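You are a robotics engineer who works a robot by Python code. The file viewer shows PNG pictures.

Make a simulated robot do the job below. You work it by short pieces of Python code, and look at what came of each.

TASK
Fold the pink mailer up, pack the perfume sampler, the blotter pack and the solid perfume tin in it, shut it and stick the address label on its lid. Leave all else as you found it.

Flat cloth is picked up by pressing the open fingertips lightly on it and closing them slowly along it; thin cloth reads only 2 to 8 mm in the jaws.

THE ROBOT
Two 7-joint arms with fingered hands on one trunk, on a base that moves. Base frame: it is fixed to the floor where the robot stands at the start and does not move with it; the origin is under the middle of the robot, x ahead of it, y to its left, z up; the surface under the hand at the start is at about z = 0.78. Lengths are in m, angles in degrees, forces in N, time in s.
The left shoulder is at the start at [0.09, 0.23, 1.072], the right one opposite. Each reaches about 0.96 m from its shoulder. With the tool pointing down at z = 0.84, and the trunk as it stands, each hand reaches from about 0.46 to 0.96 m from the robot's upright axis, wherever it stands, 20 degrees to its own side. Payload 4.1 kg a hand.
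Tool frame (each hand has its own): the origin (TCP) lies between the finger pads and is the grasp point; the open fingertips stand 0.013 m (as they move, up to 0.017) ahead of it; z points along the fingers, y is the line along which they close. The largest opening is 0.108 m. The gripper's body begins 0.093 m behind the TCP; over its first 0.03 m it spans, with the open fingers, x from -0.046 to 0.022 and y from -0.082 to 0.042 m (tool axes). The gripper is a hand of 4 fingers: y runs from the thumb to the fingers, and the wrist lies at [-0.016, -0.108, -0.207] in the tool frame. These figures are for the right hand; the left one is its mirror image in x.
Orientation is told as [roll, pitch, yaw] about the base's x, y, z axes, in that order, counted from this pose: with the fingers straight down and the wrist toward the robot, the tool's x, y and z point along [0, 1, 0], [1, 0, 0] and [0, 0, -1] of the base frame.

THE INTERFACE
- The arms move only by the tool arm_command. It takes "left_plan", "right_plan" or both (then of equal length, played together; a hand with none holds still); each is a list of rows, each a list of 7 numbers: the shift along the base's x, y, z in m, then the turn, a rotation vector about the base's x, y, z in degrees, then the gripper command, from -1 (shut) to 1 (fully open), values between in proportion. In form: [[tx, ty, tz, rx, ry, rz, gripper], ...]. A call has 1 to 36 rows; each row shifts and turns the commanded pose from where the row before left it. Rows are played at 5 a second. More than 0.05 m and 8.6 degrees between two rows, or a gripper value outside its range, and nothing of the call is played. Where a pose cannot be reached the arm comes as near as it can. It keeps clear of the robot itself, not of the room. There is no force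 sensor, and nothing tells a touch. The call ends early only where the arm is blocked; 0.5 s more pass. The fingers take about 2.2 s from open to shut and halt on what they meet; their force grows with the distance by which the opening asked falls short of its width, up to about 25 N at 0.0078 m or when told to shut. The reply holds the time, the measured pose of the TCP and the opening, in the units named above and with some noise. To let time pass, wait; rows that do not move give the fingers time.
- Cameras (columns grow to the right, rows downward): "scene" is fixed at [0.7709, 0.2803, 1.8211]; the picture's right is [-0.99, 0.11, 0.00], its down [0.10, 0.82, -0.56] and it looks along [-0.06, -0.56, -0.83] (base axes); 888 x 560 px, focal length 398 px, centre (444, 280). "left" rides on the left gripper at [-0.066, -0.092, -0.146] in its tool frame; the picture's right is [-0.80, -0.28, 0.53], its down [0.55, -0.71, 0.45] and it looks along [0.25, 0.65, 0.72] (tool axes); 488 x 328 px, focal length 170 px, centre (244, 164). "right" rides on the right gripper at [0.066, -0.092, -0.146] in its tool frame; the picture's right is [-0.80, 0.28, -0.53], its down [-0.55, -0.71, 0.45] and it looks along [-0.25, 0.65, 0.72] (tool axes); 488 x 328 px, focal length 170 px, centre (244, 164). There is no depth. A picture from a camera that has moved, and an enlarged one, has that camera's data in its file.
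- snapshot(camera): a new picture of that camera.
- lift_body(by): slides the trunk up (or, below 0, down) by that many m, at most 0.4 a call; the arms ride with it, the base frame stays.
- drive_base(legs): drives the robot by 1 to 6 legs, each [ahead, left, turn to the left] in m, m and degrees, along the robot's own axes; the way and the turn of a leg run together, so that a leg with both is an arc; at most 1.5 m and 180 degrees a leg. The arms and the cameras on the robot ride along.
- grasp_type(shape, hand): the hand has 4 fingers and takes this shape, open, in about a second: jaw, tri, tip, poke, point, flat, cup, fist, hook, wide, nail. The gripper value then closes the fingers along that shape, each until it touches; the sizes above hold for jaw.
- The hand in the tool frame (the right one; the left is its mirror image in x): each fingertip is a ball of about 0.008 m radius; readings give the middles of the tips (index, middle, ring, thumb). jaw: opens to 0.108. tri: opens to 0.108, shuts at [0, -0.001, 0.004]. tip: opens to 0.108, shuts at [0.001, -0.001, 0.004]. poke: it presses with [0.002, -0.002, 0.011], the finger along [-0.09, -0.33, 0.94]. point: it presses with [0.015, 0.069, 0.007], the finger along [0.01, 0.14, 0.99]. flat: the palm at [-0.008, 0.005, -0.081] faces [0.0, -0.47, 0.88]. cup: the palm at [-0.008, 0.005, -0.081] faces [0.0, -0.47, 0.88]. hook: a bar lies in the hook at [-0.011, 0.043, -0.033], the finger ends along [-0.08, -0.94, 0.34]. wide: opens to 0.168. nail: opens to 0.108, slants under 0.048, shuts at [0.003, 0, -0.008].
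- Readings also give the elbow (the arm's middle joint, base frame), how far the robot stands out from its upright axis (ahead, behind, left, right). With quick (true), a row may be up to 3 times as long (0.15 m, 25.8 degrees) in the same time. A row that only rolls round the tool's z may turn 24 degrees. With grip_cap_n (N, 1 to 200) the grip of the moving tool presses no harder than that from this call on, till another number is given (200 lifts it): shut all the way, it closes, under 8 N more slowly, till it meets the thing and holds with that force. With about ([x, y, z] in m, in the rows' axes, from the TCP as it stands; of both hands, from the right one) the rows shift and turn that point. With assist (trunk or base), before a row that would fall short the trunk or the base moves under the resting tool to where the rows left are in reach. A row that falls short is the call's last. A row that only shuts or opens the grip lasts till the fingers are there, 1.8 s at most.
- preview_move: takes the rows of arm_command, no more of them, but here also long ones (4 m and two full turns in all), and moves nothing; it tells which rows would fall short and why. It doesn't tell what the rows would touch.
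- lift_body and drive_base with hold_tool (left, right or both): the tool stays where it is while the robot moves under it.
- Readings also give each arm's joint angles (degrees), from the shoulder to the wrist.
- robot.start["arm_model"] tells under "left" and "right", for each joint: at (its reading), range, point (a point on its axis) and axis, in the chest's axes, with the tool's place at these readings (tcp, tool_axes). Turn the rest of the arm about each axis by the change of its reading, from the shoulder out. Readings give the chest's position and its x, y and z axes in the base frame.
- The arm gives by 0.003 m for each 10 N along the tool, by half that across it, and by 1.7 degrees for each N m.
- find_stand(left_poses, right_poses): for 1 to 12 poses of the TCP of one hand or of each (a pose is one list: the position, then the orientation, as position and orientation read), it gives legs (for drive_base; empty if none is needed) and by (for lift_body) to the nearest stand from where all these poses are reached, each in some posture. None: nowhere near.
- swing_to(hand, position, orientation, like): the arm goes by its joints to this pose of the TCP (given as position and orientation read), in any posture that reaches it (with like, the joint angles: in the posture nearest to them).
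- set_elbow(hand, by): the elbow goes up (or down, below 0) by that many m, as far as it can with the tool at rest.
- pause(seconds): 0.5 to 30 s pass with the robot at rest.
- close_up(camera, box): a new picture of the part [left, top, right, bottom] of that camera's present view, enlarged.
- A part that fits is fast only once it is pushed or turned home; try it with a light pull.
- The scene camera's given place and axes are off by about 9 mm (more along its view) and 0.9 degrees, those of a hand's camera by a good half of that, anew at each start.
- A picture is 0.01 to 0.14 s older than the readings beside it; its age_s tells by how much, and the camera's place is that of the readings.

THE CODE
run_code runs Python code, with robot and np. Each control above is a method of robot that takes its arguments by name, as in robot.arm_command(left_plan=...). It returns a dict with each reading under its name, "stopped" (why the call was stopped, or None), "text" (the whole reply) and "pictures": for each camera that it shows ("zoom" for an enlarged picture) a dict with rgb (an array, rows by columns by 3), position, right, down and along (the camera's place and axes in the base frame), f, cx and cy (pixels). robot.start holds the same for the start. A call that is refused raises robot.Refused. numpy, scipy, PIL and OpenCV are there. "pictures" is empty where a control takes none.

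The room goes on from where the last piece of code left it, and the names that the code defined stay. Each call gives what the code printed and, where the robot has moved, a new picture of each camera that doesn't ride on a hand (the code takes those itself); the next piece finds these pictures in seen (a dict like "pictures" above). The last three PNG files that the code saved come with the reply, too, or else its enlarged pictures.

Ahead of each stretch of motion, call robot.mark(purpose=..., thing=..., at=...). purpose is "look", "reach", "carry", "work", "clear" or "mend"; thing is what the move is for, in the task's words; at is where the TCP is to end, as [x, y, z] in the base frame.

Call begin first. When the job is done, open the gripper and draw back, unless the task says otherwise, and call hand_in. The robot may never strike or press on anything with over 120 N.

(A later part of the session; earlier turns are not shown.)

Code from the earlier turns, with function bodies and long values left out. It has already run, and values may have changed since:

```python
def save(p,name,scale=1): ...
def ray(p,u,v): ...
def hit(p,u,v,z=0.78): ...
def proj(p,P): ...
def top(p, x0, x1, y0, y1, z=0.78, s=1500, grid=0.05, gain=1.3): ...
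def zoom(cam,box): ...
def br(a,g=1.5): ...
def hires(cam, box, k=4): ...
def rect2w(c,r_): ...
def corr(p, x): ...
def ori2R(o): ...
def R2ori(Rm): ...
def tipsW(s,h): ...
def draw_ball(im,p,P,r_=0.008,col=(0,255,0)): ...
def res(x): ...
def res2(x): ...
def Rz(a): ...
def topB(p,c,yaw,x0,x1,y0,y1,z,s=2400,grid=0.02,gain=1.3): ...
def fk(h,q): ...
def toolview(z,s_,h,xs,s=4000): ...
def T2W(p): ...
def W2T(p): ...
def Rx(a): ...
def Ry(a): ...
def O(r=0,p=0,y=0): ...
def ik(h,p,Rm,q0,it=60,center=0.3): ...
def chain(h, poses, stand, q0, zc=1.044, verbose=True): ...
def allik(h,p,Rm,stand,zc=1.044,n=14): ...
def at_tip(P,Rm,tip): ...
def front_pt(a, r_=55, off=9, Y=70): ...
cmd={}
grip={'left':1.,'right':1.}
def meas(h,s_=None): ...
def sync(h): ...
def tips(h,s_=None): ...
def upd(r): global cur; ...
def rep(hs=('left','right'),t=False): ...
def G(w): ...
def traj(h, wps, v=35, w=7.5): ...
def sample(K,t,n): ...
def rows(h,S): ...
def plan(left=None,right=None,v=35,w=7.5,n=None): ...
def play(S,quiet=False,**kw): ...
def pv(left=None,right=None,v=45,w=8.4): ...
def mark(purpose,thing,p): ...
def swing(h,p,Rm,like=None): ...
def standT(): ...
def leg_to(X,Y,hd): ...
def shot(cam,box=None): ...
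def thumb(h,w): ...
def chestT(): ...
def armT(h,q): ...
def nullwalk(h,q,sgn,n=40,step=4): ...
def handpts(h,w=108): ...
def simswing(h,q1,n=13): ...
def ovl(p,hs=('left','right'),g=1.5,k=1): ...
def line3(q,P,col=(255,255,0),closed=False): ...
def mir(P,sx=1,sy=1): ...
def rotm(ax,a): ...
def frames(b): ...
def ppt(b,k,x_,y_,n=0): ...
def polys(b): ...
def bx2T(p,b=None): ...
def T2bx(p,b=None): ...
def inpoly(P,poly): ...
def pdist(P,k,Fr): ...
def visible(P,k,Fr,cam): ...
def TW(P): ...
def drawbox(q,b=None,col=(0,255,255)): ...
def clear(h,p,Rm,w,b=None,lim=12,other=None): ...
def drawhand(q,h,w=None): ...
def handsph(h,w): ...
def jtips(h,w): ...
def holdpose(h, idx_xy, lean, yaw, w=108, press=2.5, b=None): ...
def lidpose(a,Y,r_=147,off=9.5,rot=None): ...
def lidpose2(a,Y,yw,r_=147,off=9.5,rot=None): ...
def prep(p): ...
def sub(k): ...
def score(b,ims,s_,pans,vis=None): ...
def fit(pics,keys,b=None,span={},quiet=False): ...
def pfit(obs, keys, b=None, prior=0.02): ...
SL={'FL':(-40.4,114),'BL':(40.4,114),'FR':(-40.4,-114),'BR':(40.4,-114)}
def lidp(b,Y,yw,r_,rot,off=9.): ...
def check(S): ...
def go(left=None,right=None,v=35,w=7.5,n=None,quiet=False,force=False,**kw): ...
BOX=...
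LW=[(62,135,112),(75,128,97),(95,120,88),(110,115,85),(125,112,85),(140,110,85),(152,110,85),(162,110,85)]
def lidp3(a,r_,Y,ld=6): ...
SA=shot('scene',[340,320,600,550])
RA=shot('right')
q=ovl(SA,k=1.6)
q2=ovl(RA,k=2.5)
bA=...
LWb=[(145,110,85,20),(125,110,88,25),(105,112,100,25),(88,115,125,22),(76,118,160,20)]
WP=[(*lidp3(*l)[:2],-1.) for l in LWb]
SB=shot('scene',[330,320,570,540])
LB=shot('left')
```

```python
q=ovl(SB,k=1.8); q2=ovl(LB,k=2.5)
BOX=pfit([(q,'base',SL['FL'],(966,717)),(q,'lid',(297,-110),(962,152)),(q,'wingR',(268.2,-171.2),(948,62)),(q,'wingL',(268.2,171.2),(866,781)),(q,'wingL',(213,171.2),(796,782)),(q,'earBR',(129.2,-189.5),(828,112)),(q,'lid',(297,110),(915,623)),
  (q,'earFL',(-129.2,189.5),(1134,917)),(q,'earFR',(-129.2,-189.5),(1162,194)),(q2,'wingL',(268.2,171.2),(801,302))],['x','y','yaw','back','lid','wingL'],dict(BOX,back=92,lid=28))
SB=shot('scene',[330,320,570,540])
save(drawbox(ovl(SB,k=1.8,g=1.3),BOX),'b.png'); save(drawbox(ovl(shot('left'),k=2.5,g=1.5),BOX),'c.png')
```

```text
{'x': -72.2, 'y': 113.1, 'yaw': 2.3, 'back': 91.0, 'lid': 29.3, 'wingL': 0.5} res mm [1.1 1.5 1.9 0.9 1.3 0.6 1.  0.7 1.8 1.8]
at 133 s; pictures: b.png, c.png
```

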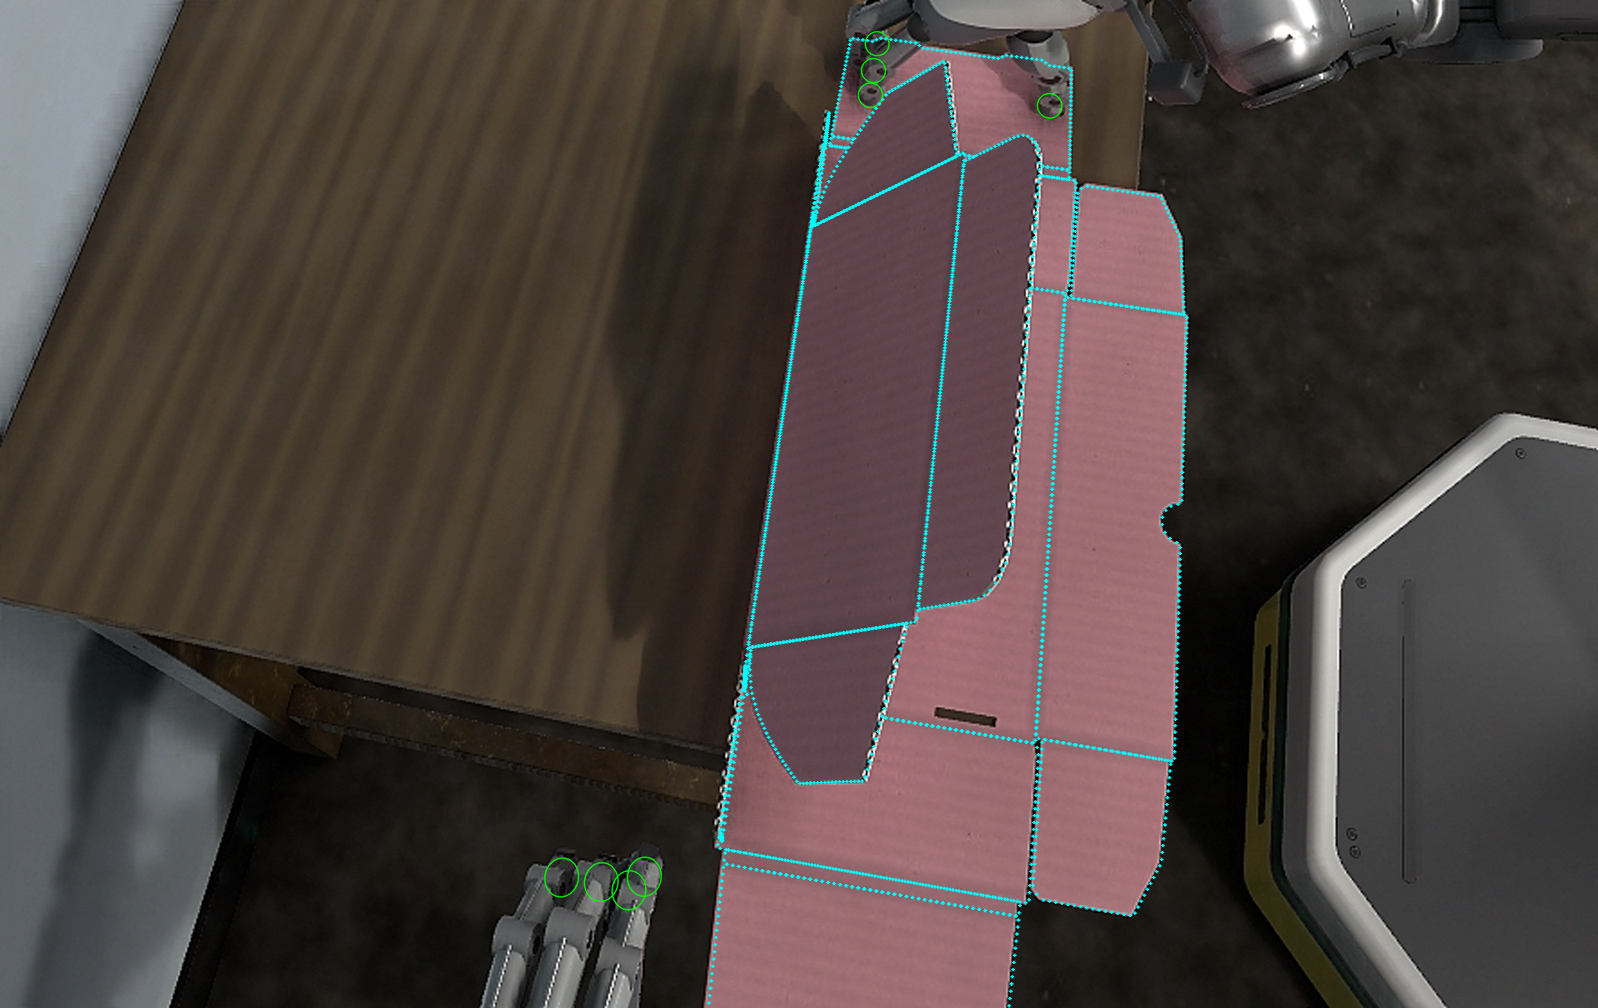

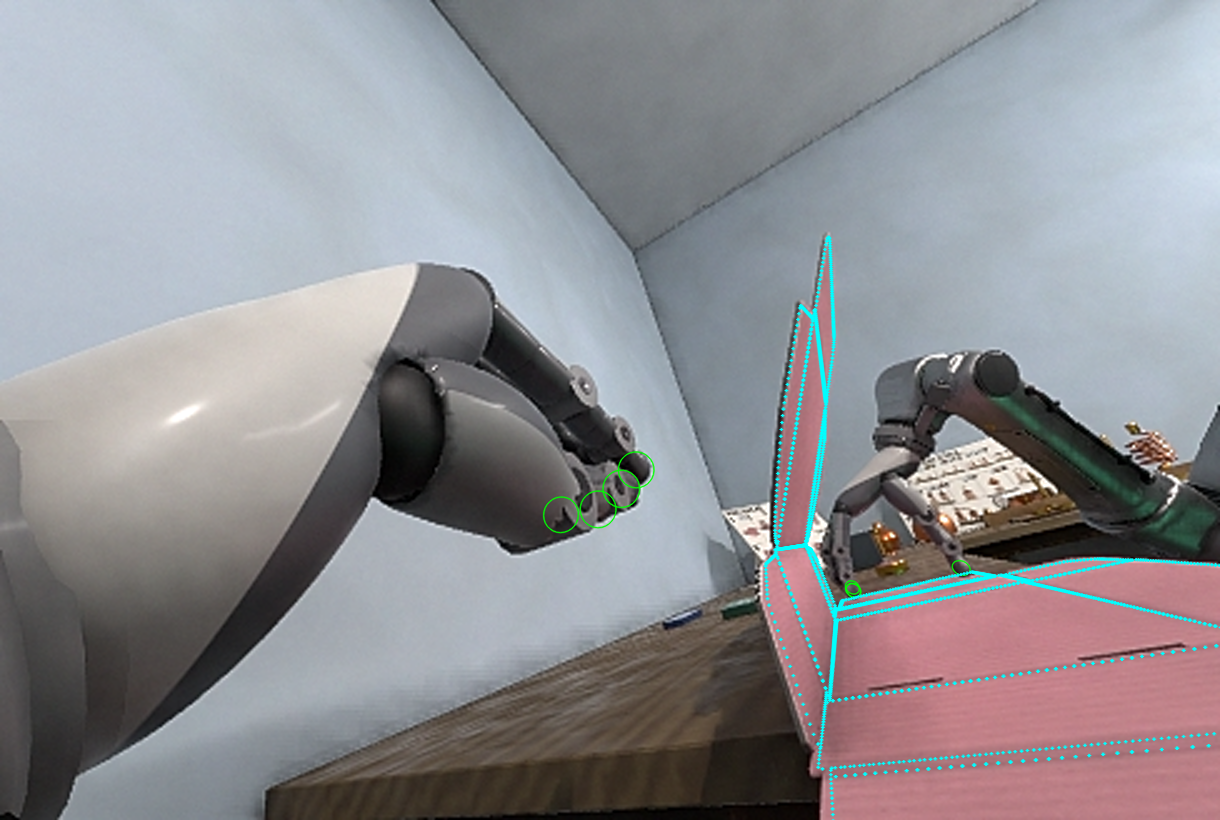

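```python
def touch(h,b,k,xy,Rm,w,ref,side=-1,gap=0.):
    Fr=frames(b); n=side*Fr[k][0][:,2]; P=Fr[k][0]@np.array([*xy,0.])+Fr[k][1]; A,nm=handsph(h,w); Q=A[:,:3]@Rm.T
    p=P-Rm@np.asarray(ref,float)+n*70
    for it in range(60):
        d=(pdist(p+Q,k,Fr)-A[:,3]).min()-gap
        if abs(d)<0.1: break
        p=p-n*min(d,15)
    return p
def show(h,WP,states,w=None,lim=10,other=True):
    oh='left' if h=='right' else 'right'
    for wp,b in zip(WP,states):
        ww=w if w is not None else 54*(wp[2]+1)
        print(np.round(wp[0]),clear(h,wp[0],wp[1],ww,b,lim,other=(*cmd[oh],54*(grip[oh]+1)) if other else None))
def showpath(h,WP,b=None,lim=10,v=15):
    oh='left' if h=='right' else 'right'
    for i,(p_,R_,g) in enumerate(plan(**{h:[w_[:3] for w_ in WP]},v=v)[h]):
        c=clear(h,p_,R_,54*(g+1),b,lim,other=(*cmd[oh],54*(grip[oh]+1)))
        if c: print(i,np.round(p_),c)
wF=54; FW=[];FS=[]
for a,r_,pit,yw in[(0,56,-76,-45),(15,56,-76,-45),(35,55,-74,-45),(60,54,-70,-42),(90,53,-66,-38),(115,53,-62,-35),(137,53,-58,-35)]:
    b=dict(BOX,front=a); Rm=O(0,pit,yw); FW.append((touch('left',b,'front',(-76-r_,-65),Rm,wF,thumb('left',wF)),Rm,G(wF))); FS.append(b)
show('left',FW,FS)
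p0=FW[0][0]+[0,0,-8]
APP=[((-40,420,95),O(-30,-60,-55),G(20)),((-190,390,70),O(0,-68,-55),G(wF)),((-270,230,30),O(0,-72,-50),G(wF)),(p0+[-30,25,0],FW[0][1],G(wF)),(p0,FW[0][1],G(wF),15)]
showpath('left',APP); pv(left=APP+FW)
```

```text
[-200.   36.  -67.] middle/front 0, ring/TABLE -8
[-220.   35.  -38.] middle/front -0, ring/TABLE 7
[-234.   34.   -2.] ring/front 0
[-175.   35.   74.] thumb/front -0
[-147.   35.   84.] thumb/front 0
[-122.   35.   82.] thumb/front -0
[-101.   34.   72.] thumb/front 0
35 [-252.  153.  -18.] ring/front 9
36 [-249.  141.  -25.] ring/front 1
37 [-246.  129.  -33.] ring/front -6
38 [-243.  116.  -41.] ring/front -4
39 [-240.  104.  -48.] ring/front -0
40 [-237.   91.  -56.] ring/front 6
43 [-223.   55.  -75.] ring/TABLE 9
44 [-211.   46.  -75.] middle/front 8, ring/TABLE -3
45 [-200.   36.  -75.] middle/front 8, ring/TABLE -8
24 rows: every row is in reach
left fingertips at the last pose, as now bent (base frame): [[0.611, -0.049, 0.859], [0.622, -0.031, 0.855], [0.637, -0.021, 0.86], [0.612, -0.038, 0.856]]
at 136 s; pictures: scene
```

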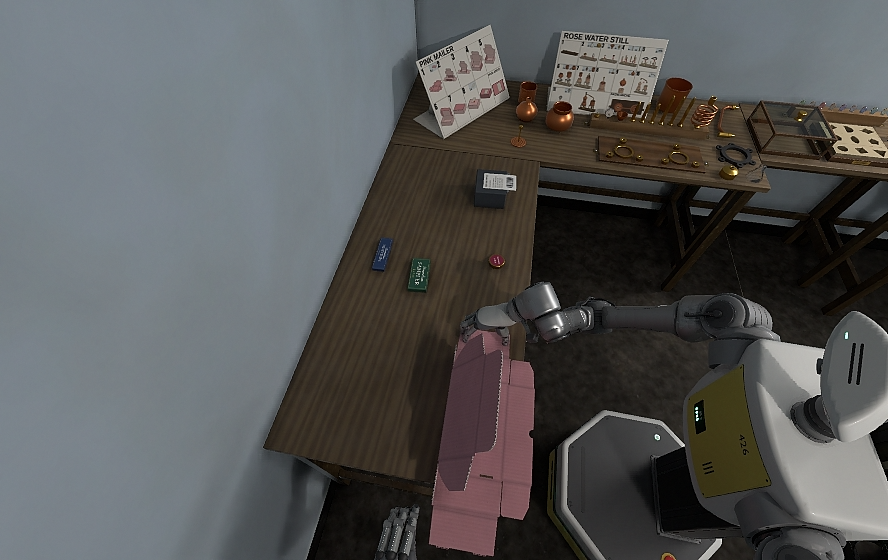

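```python
def touch(h,b,k,xy,Rm,w,ref,side=-1,gap=0.,parts=None):
    Fr=frames(b); n=side*Fr[k][0][:,2]; P=Fr[k][0]@np.array([*xy,0.])+Fr[k][1]; A,nm=handsph(h,w)
    if parts: A=A[[n_ in parts for n_ in nm]]
    Q=A[:,:3]@Rm.T
    p=P-Rm@np.asarray(ref,float)+n*50
    for it in range(60):
        d=(pdist(p+Q,k,Fr)-A[:,3]).min()-gap
        if abs(d)<0.1: break
        p=p-n*min(d,15)
    return p
FW=[];FS=[]
for a,r_,pit,yw in[(0,56,-76,-45),(15,56,-76,-45),(35,55,-74,-45),(60,54,-70,-42),(90,53,-66,-38),(115,53,-62,-35),(137,53,-58,-35)]:
    b=dict(BOX,front=a); Rm=O(0,pit,yw); FW.append((touch('left',b,'front',(-76-r_,-65),Rm,wF,thumb('left',wF),parts=['thumb']),Rm,G(wF))); FS.append(b)
show('left',FW,FS,lim=15)
p0=FW[0][0]+[0,0,-8]
APP=[((-40,420,95),O(-30,-60,-55),G(20)),((-190,380,70),O(0,-68,-55),G(wF)),((-265,230,35),O(0,-72,-50),G(wF)),(p0+[-40,35,0],FW[0][1],G(wF)),(p0,FW[0][1],G(wF),15)]
showpath('left',APP); pv(left=APP+FW)
```

```text
[-200.   36.   21.] thumb/front 0, thumb/TABLE 13
[-200.   36.   39.] thumb/front 0, thumb/TABLE 15
[-193.   36.   57.] thumb/front 0
[-175.   35.   74.] thumb/front 0
[-147.   35.   84.] thumb/front 0
[-122.   35.   82.] thumb/front -0
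[-101.   34.   72.] thumb/front 0
43 [-200.   36.   13.] thumb/front 8
21 rows: every row is in reach
left fingertips at the last pose, as now bent (base frame): [[0.611, -0.048, 0.859], [0.623, -0.03, 0.855], [0.637, -0.021, 0.86], [0.612, -0.037, 0.855]]
at 138 s; pictures: scene
```

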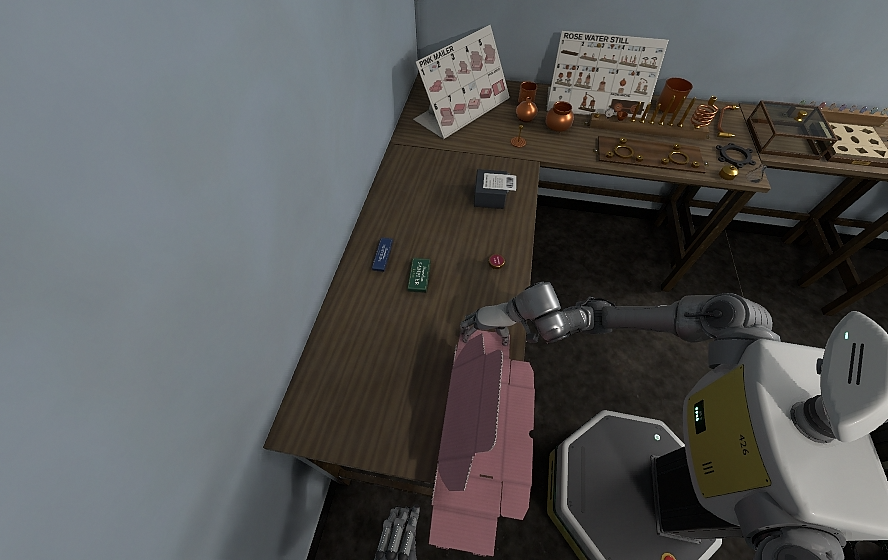

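```python
mark('reach','pink mailer',p0)
go(left=APP)
mark('work','pink mailer',FW[-1][0])
go(left=FW[:4],v=11); rep(t=True)
save(drawbox(ovl(shot('scene',[400,320,620,540]),k=1.5,g=1.3),dict(BOX,front=60)),'a.png'); save(drawbox(ovl(shot('right'),k=2.5,g=1.5),dict(BOX,front=60)),'b.png')
```

```text
left t=145.4 pos [-202.4   37.1   12.4] err [-2.9  0.8 -0.1] [ 0.2  0.2 -0.2] w 0.0518 q [-6, 12, -44, 121, 0, 5, 6]
left t=147.2 pos [-177.1   35.2   76.1] err [-2.   0.3  1.7] [-0.1 -0.1 -0.1] w 0.0537 q [0, 8, -41, 129, -4, -17, 9]
left t=147.2 pos [-177.1   35.2   76.1] err [-2.   0.3  1.7] [-0.1 -0.1 -0.1] w 0.0537 q [0, 8, -41, 129, -4, -17, 9]
   tips [[-170.6, 17.5, 106.3], [-158.5, 32.0, 106.9], [-150.8, 47.5, 109.0], [-181.1, 43.4, 42.2]] tool [[-8.8, 34.1, 5.4], [10.1, 34.4, 4.5], [26.8, 34.8, -0.6], [3.5, -34.7, 3.6]]
right t=147.2 pos [ -65.1 -117.2   12.2] err [-2.2 -1.6  5.3] [-0.2 -0.5  0.1] w 0.0953 q [30, 24, -17, 123, 21, -104, 40]
   tips [[-10.3, -108.5, 10.5], [-9.4, -126.3, 8.9], [-8.7, -144.4, 10.7], [-120.4, -123.7, 7.8]] tool [[8.7, 54.7, 3.7], [-9.2, 55.7, 3.6], [-27.0, 56.5, 0.0], [-7.2, -55.3, 2.5]]
at 147 s; pictures: scene, a.png, b.png
```

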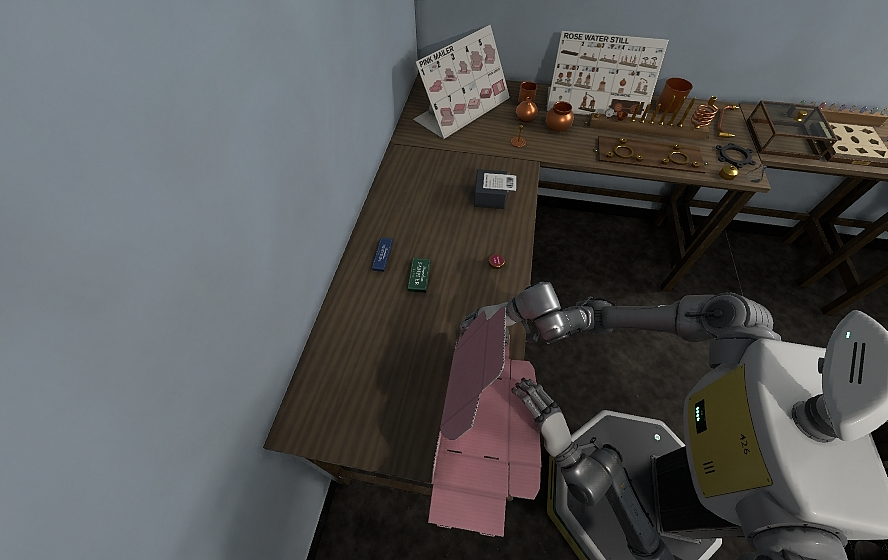

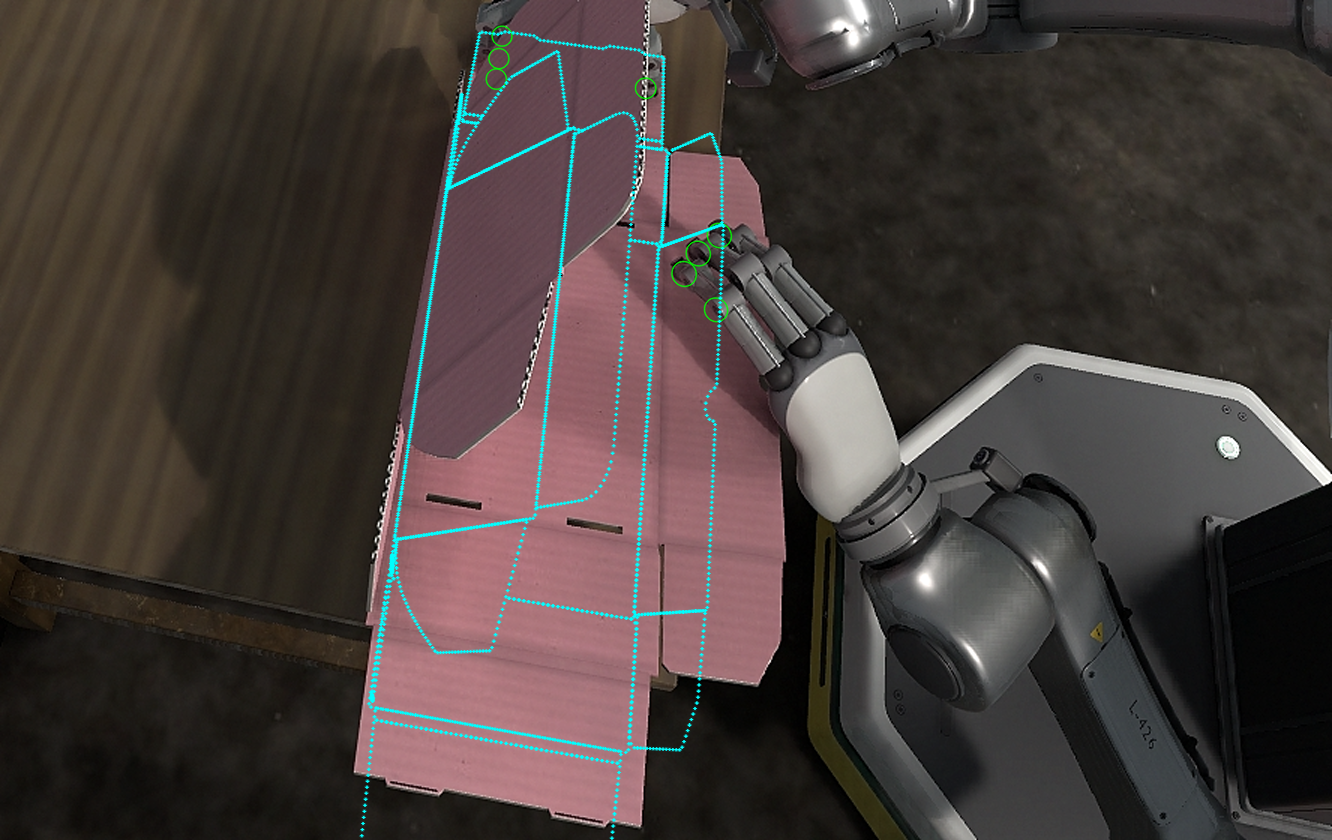

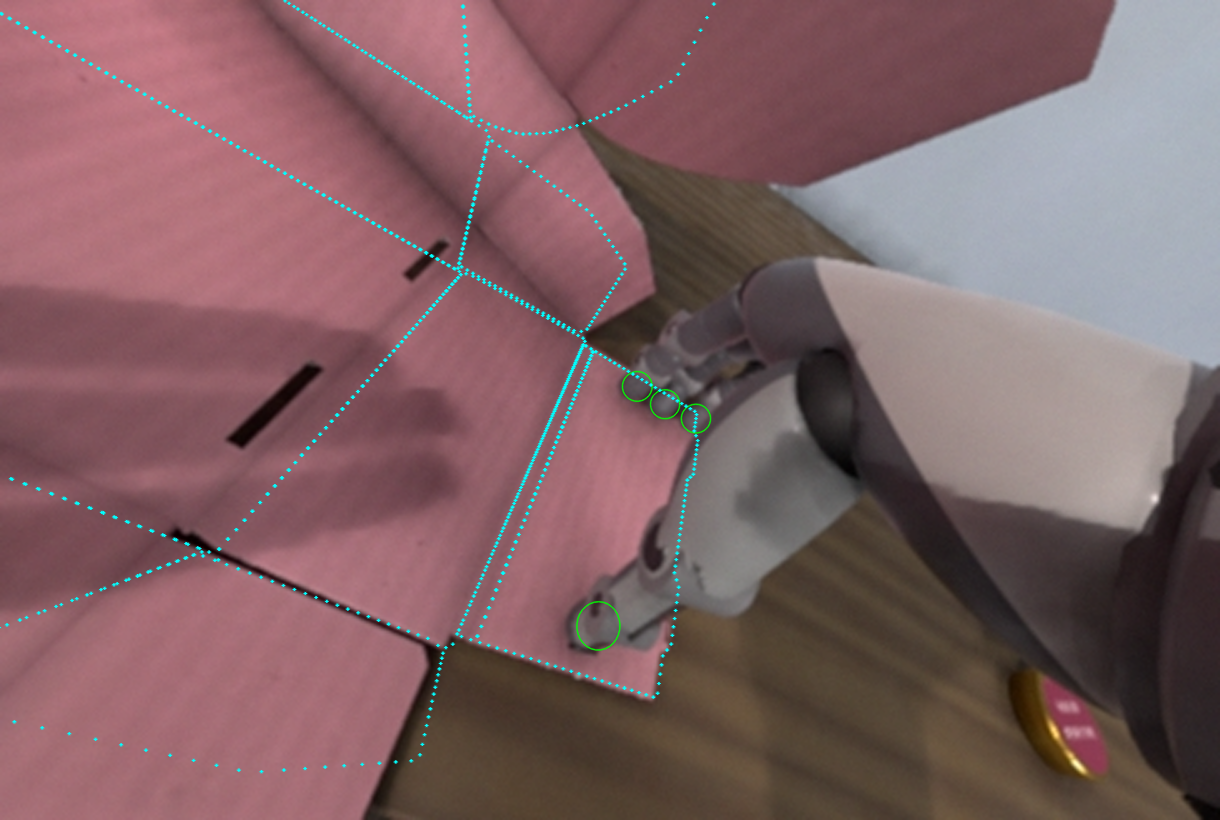

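```python
mark('mend','pink mailer',p0)
go(left=[FW[2],FW[1],FW[0],(p0+[-3,0,-3],FW[0][1],G(wF))],v=14); rep(t=True)
SB=shot('scene',[330,320,600,550])
save(drawbox(ovl(SB,k=1.8,g=1.3),BOX),'a.png')
def pushed(h,p,Rm,w,b=None):
    b=dict(b or BOX); A,nm=handsph(h,w); P=np.array(p)+A[:,:3]@Rm.T
    for d in np.arange(60,-1,-1.):
        bb=dict(b,back=b['back']-0.56*d,lid=b['lid']-0.44*d); Fr=frames(bb)
        if min((pdist(P,k,Fr)-A[:,3]).min() for k in('lid','tuck','wingL','wingR'))<0: break
    return bb
for lean,ix in((25,12),(15,12),(8,10)):
    P_,R_=holdpose('right',(ix,5),lean,90,w=90,press=3); bb=pushed('right',P_,R_,90)
    print(lean,ix,round(bb['back']),round(bb['lid']),clear('right',P_,R_,90,dict(bb,front=137),lim=15))
```

```text
left t=148.9 pos [-205.    35.7    9.5] err [-2.5 -0.5 -0. ] [-0.1 -0.1  0. ] w 0.0529 q [-6, 12, -44, 120, -1, 6, 6]
left t=148.9 pos [-205.    35.7    9.5] err [-2.5 -0.5 -0. ] [-0.1 -0.1  0. ] w 0.0529 q [-6, 12, -44, 120, -1, 6, 6]
   tips [[-201.7, 20.0, 41.3], [-189.0, 34.0, 41.8], [-180.6, 49.2, 43.4], [-206.7, 41.3, -24.1]] tool [[-8.8, 34.1, 5.4], [10.1, 34.4, 4.5], [26.8, 34.8, -0.6], [2.7, -33.9, 3.0]]
right t=148.9 pos [ -65.1 -117.5   12.2] err [-2.2 -1.9  5.3] [-0.1 -0.4  0.2] w 0.0953 q [30, 24, -17, 123, 21, -104, 40]
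   tips [[-10.3, -108.7, 10.5], [-9.4, -126.5, 8.7], [-8.7, -144.6, 10.5], [-120.4, -124.1, 7.9]] tool [[8.7, 54.7, 3.7], [-9.2, 55.7, 3.6], [-27.0, 56.5, 0.0], [-7.2, -55.3, 2.5]]
25 12 90 28 thumb/base -4, index/front 3, wrist/lid 11, wrist/tuck 14, wrist/wingR -0, thumb/sideR 14, thumb/TABLE -2
15 12 84 24 thumb/base -4, index/front 12, wrist/lid 8, wrist/tuck 12, wrist/wingR -2, thumb/sideR 13, thumb/TABLE -2
8 10 80 21 thumb/base -4, wrist/lid 7, wrist/tuck 12, wrist/wingR -2, thumb/sideR 13, thumb/TABLE -2
at 149 s; pictures: scene, a.png
```

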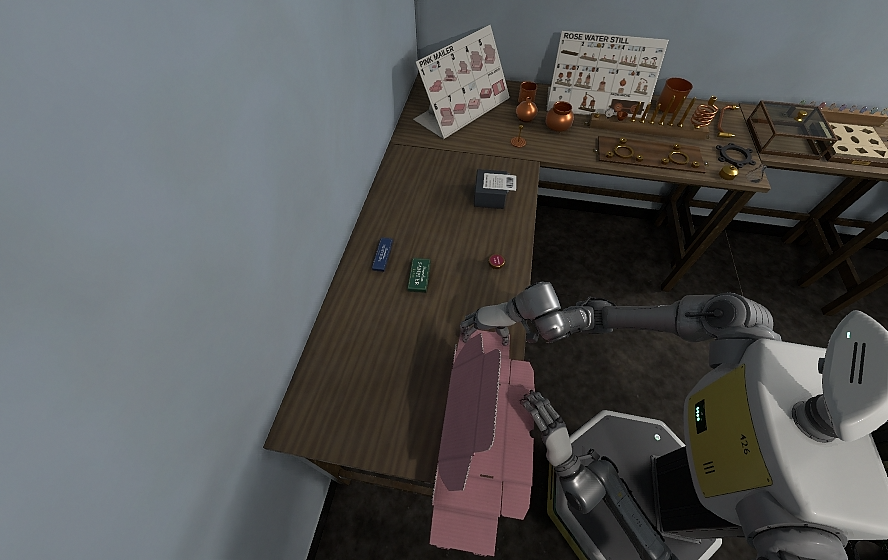

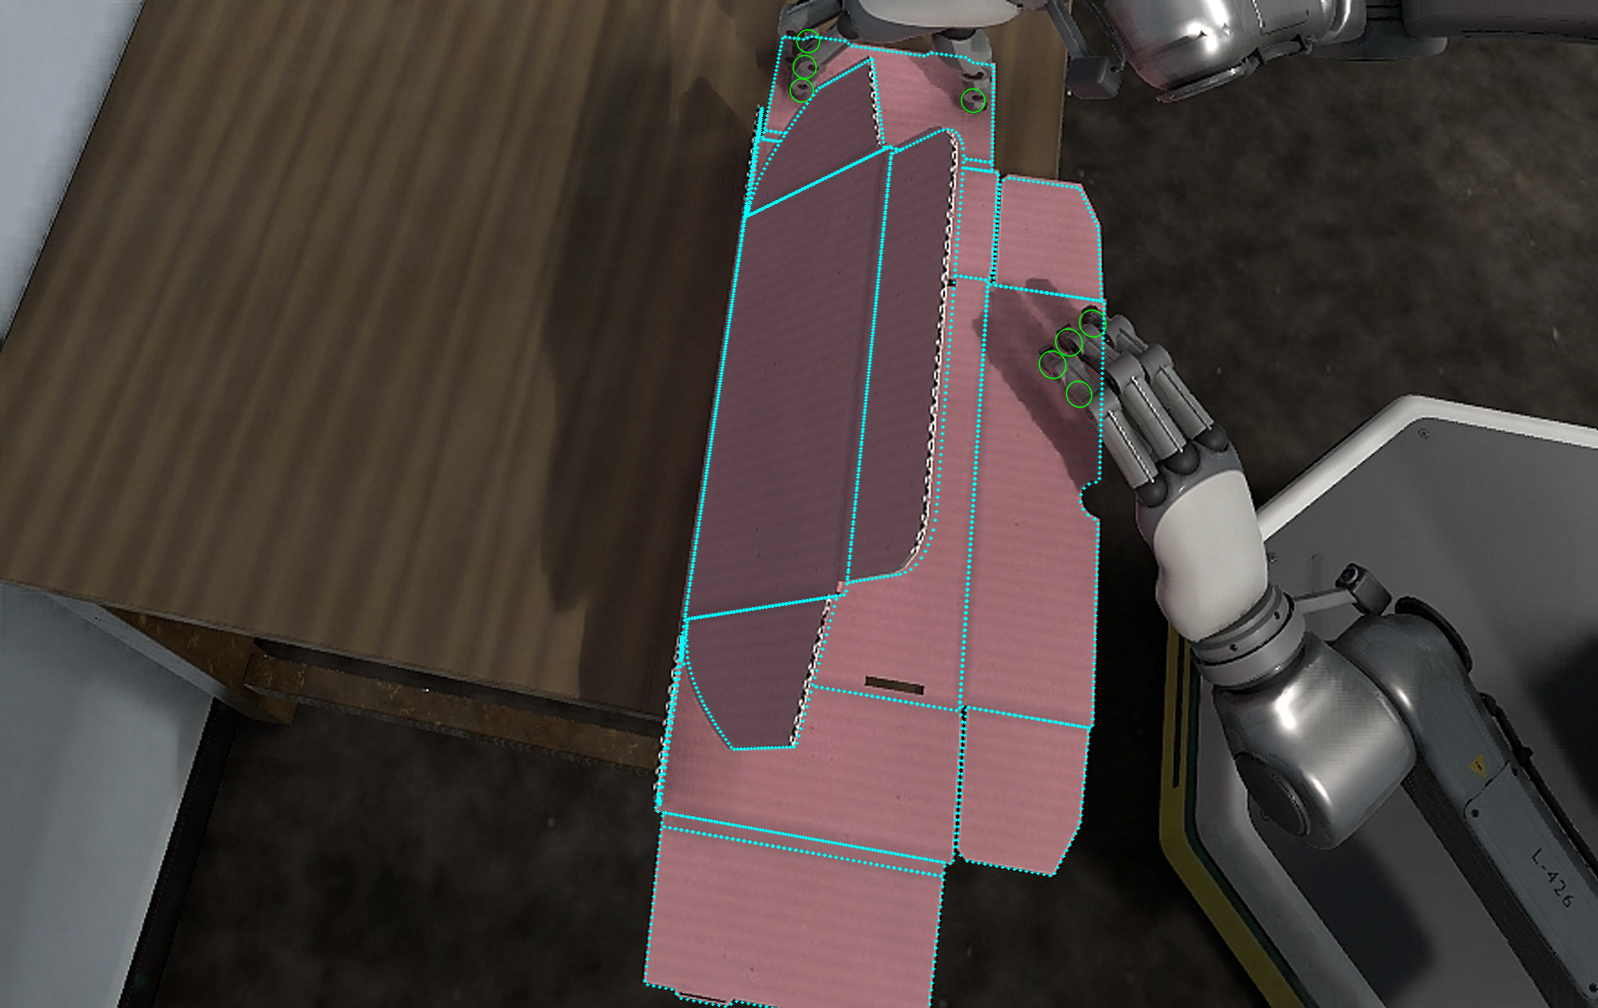

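```python
BOX.update(lid=28.)
PH3,RH3=holdpose('right',(14,5),15,90,w=90,press=3); Pm,Rm_=holdpose('right',(-15,-10),30,88,w=90,press=-22)
WR=[(cmd['right'][0]+[0,0,25],None,None),((-85,-70,45),Ry(-22)@O(0,0,50),G(92)),(Pm,Rm_,G(90)),(PH3+[0,0,12],RH3,G(90)),(PH3,RH3,G(90),5)]
FW=[];FS=[]
for a,r_,pit,yw in[(0,56,-76,-45),(15,56,-76,-45),(35,55,-74,-45),(60,54,-70,-42),(90,53,-66,-38),(115,53,-62,-35),(137,53,-60,-35)]:
    b=dict(BOX,front=a,back=84,lid=24); Rm=O(0,pit,yw); FW.append((touch('left',b,'front',(-76-r_,65),Rm,wF,thumb('left',wF),parts=['thumb']),Rm,G(wF))); FS.append(b)
for wp,b in zip(FW,FS): print(np.round(wp[0]),clear('left',wp[0],wp[1],wF,b,15,other=(PH3,RH3,90)))
p0=FW[0][0]+[0,0,-10]
WL=[(p0+[-4,0,-2],FW[0][1],G(wF))]
S=plan(left=WL,right=WR,v=25)
for (p_,R_,g),(pl,Rl,gl) in zip(S['right'],S['left']): print(np.round(p_),clear('right',p_,R_,54*(g+1),other=(pl,Rl,wF)),'|',clear('left',pl,Rl,wF))
pv(left=WL+FW,right=WR)
```

```text
[-205.  166.   21.] thumb/front 0
[-205.  166.   39.] thumb/front 0
[-198.  166.   57.] thumb/front 0
[-180.  165.   74.] thumb/front -0
[-152.  165.   84.] thumb/front 0
[-127.  165.   82.] thumb/front 0
[-108.  165.   73.] thumb/front -0
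[ -63. -116.   31.]  | thumb/front 11
[ -66. -110.   34.]  | thumb/front 11
[ -69. -104.   35.]  | thumb/front 12
[-71. -98.  37.]  | thumb/front 12
[-74. -92.  39.]  | thumb/front 12
[-77. -86.  40.]  | 
[-80. -80.  42.]  | 
[-83. -74.  44.]  | 
[-85. -64.  44.]  | thumb/front 12
[-83. -43.  42.]  | 
[-82. -22.  40.]  | 
[-81.  -1.  38.]  | 
[-80.  20.  35.]  | 
[-79.  41.  33.]  | 
[-70.  55.  29.]  | 
[-56.  63.  22.] thumb/base 12, wrist/lid -4, wrist/tuck -1, wrist/wingR -13 | 
[-48.  67.  17.] thumb/base 6, wrist/lid -17, wrist/tuck -13, wrist/wingR -33, thumb/TABLE 8 | 
[-48.  67.  12.] thumb/base 1, wrist/lid -17, wrist/tuck -12, wrist/wingR -35, thumb/TABLE 3 | 
[-48.  67.   7.] thumb/base -4, wrist/lid -16, wrist/tuck -10, wrist/wingR -35, thumb/TABLE -2 | 
17 rows: every row is in reach
left fingertips at the last pose, as now bent (base frame): [[0.654, 0.068, 0.884], [0.669, 0.08, 0.885], [0.681, 0.093, 0.887], [0.643, 0.104, 0.826]]
right fingertips at the last pose, as now bent (base frame): [[0.683, 0.035, 0.787], [0.699, 0.031, 0.792], [0.715, 0.027, 0.8], [0.668, -0.075, 0.786]]
at 149 s; pictures: scene
```

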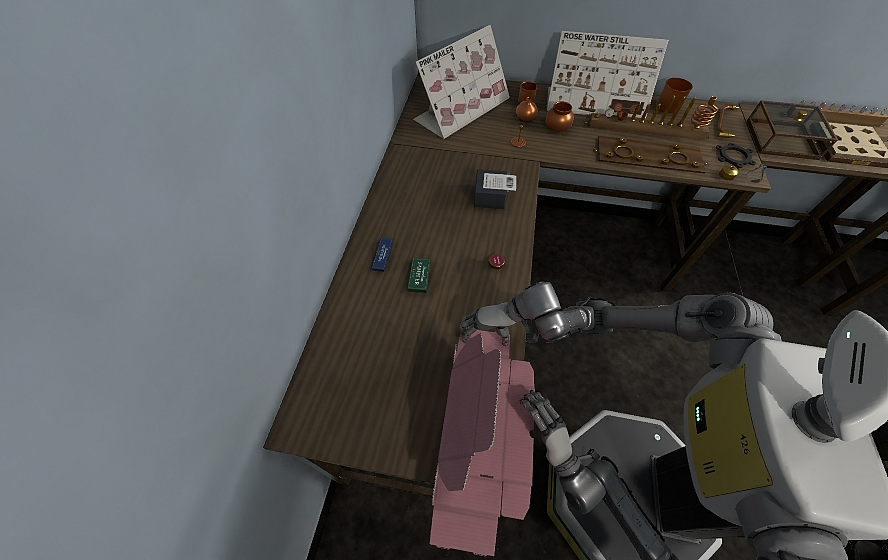

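```python
mark('reach','pink mailer',PH3)
go(left=WL,right=WR,v=28); rep(t=True)
SB=shot('scene',[360,320,600,550])
save(drawbox(ovl(SB,k=1.8,g=1.3),dict(BOX,back=85,lid=24)),'a.png'); save(drawbox(ovl(shot('right'),k=2.5,g=1.5),dict(BOX,back=85,lid=24)),'b.png')
```

```text
left t=153.1 pos [-211.   165.5    9. ] err [-2.2 -0.6  0.5] [-0.1 -0.1 -0.2] w 0.0532 q [-10, 30, -35, 125, 6, 15, 14]
right t=153.1 pos [-51.7  67.5  13.1] err [-3.7  0.3  5.9] [-0.3 -0.2  0. ] w 0.0901 q [49, 31, -36, 109, 69, -77, -31]
left t=153.1 pos [-211.   165.5    9. ] err [-2.2 -0.6  0.5] [-0.1 -0.1 -0.2] w 0.0532 q [-10, 30, -35, 125, 6, 15, 14]
   tips [[-207.7, 149.8, 40.8], [-194.9, 163.7, 41.3], [-186.5, 178.9, 42.9], [-212.5, 171.7, -25.6]] tool [[-8.8, 34.1, 5.4], [10.1, 34.4, 4.5], [26.8, 34.8, -0.6], [3.3, -34.9, 3.0]]
right t=153.1 pos [-51.7  67.5  13.1] err [-3.7  0.3  5.9] [-0.3 -0.2  0. ] w 0.0901 q [49, 31, -36, 109, 69, -77, -31]
   tips [[-61.2, 120.3, 10.0], [-43.5, 121.0, 13.7], [-28.6, 122.3, 21.9], [-42.4, 13.7, 9.4]] tool [[7.9, 53.1, 3.6], [-10.2, 53.0, 4.6], [-26.8, 53.8, 0.7], [-5.8, -54.3, 2.9]]
at 153 s; pictures: scene, a.png, b.png
```

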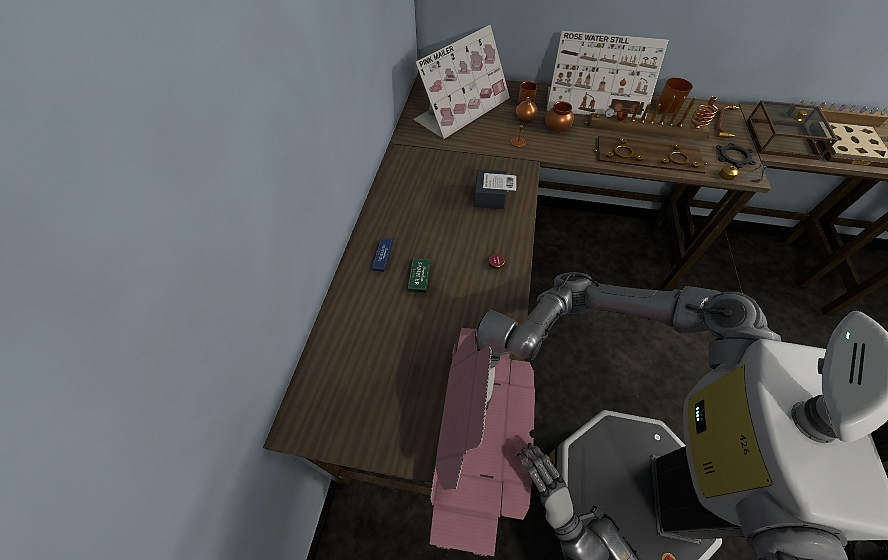

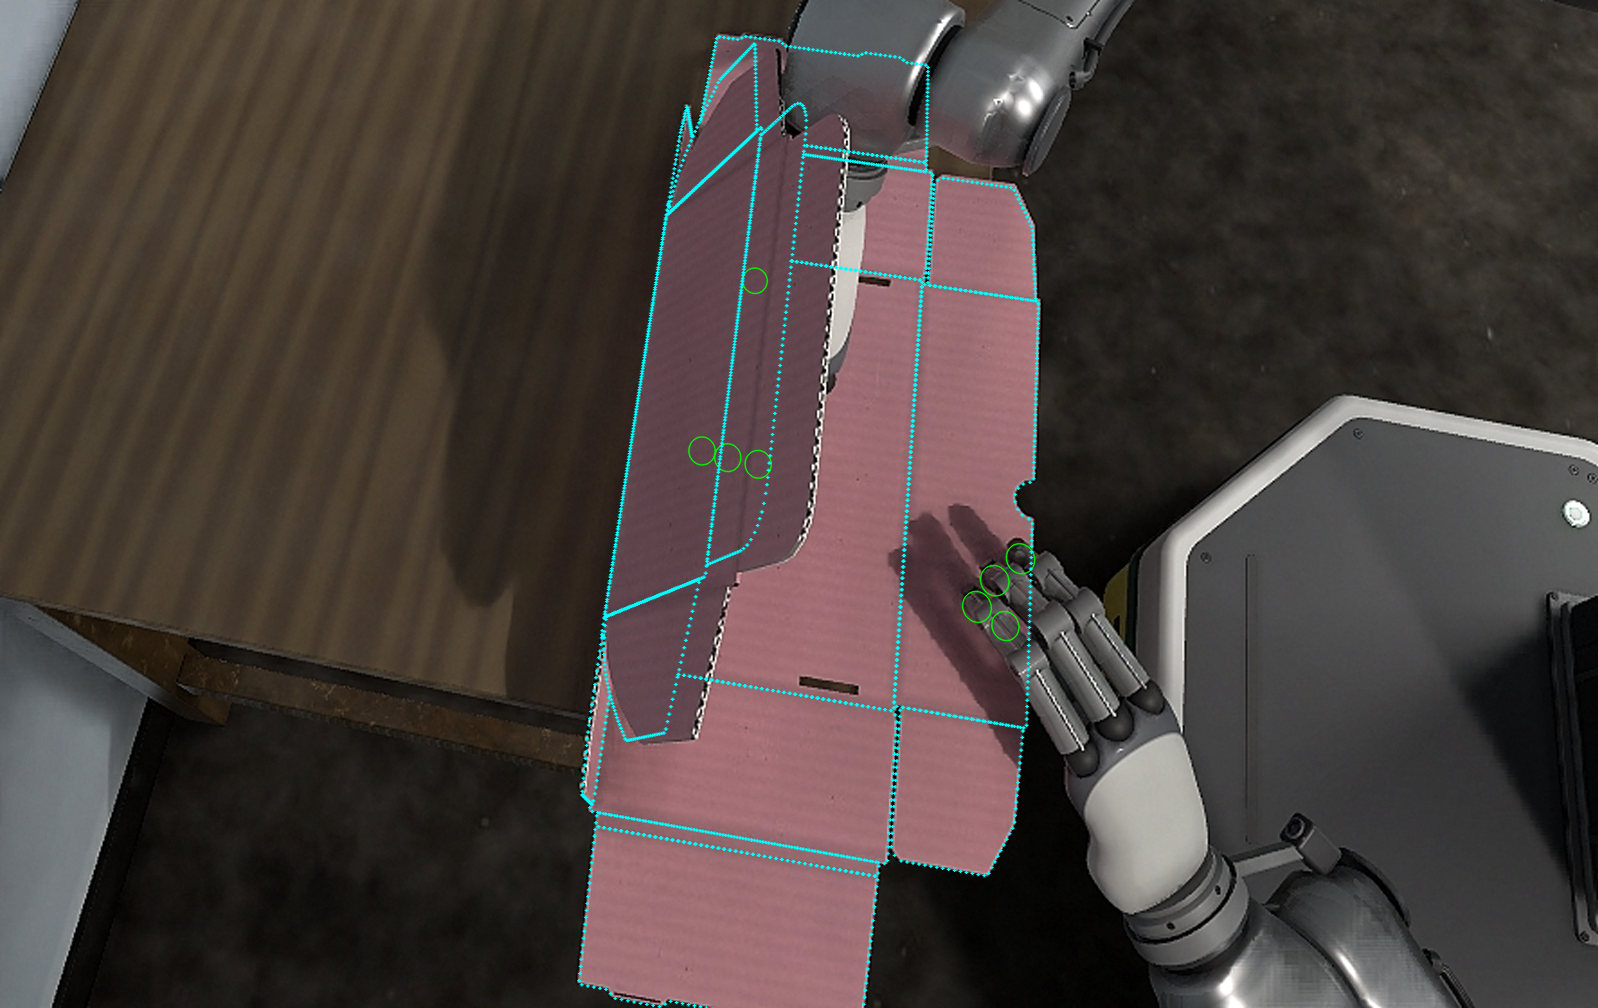

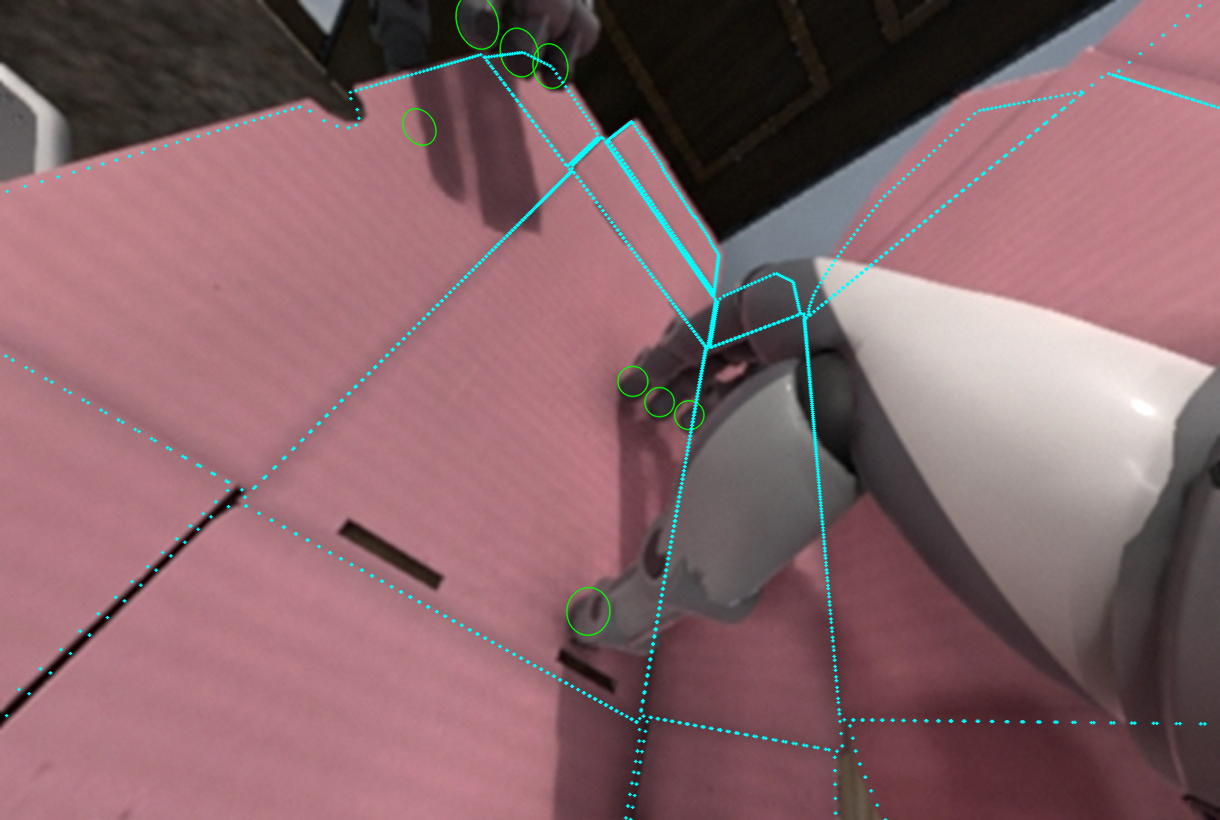

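```python
BOX.update(back=86.,lid=28.)
mark('work','pink mailer',FW[-1][0])
FW2=[(p_+[2,0,0],R_,g) for p_,R_,g in FW]
go(left=FW2,v=11); rep(t=True)
SA=shot('scene',[420,320,620,540]); RA=shot('right')
save(drawbox(ovl(SA,k=1.5,g=1.3),dict(BOX,front=135)),'a.png'); save(drawbox(ovl(RA,k=2.5,g=1.5),dict(BOX,front=135)),'b.png')
```

```text
left t=156.4 pos [-108.3  165.7   72.4] err [-2.8  0.9 -0.2] [ 0.3 -0.2 -0.1] w 0.0532 q [6, 23, -28, 132, 5, -28, 19]
left t=156.4 pos [-108.3  165.7   72.4] err [-2.8  0.9 -0.2] [ 0.3 -0.2 -0.1] w 0.0532 q [6, 23, -28, 132, 5, -28, 19]
   tips [[-95.7, 145.9, 99.2], [-85.4, 161.7, 100.0], [-79.2, 177.8, 103.0], [-118.7, 175.9, 41.4]] tool [[-8.8, 34.1, 5.4], [10.1, 34.4, 4.5], [26.8, 34.8, -0.6], [2.2, -34.0, 3.1]]
right t=156.4 pos [-49.1  66.7  12.8] err [-1.1 -0.5  5.6] [-0.4 -0.5 -0. ] w 0.09 q [49, 31, -36, 109, 69, -77, -32]
   tips [[-58.1, 118.0, 8.7], [-41.3, 119.4, 13.9], [-26.0, 121.5, 21.6], [-39.6, 12.6, 9.7]] tool [[7.7, 51.5, 4.5], [-9.9, 52.2, 4.0], [-26.8, 53.8, 0.7], [-6.1, -54.6, 2.4]]
at 157 s; pictures: scene, a.png, b.png
```

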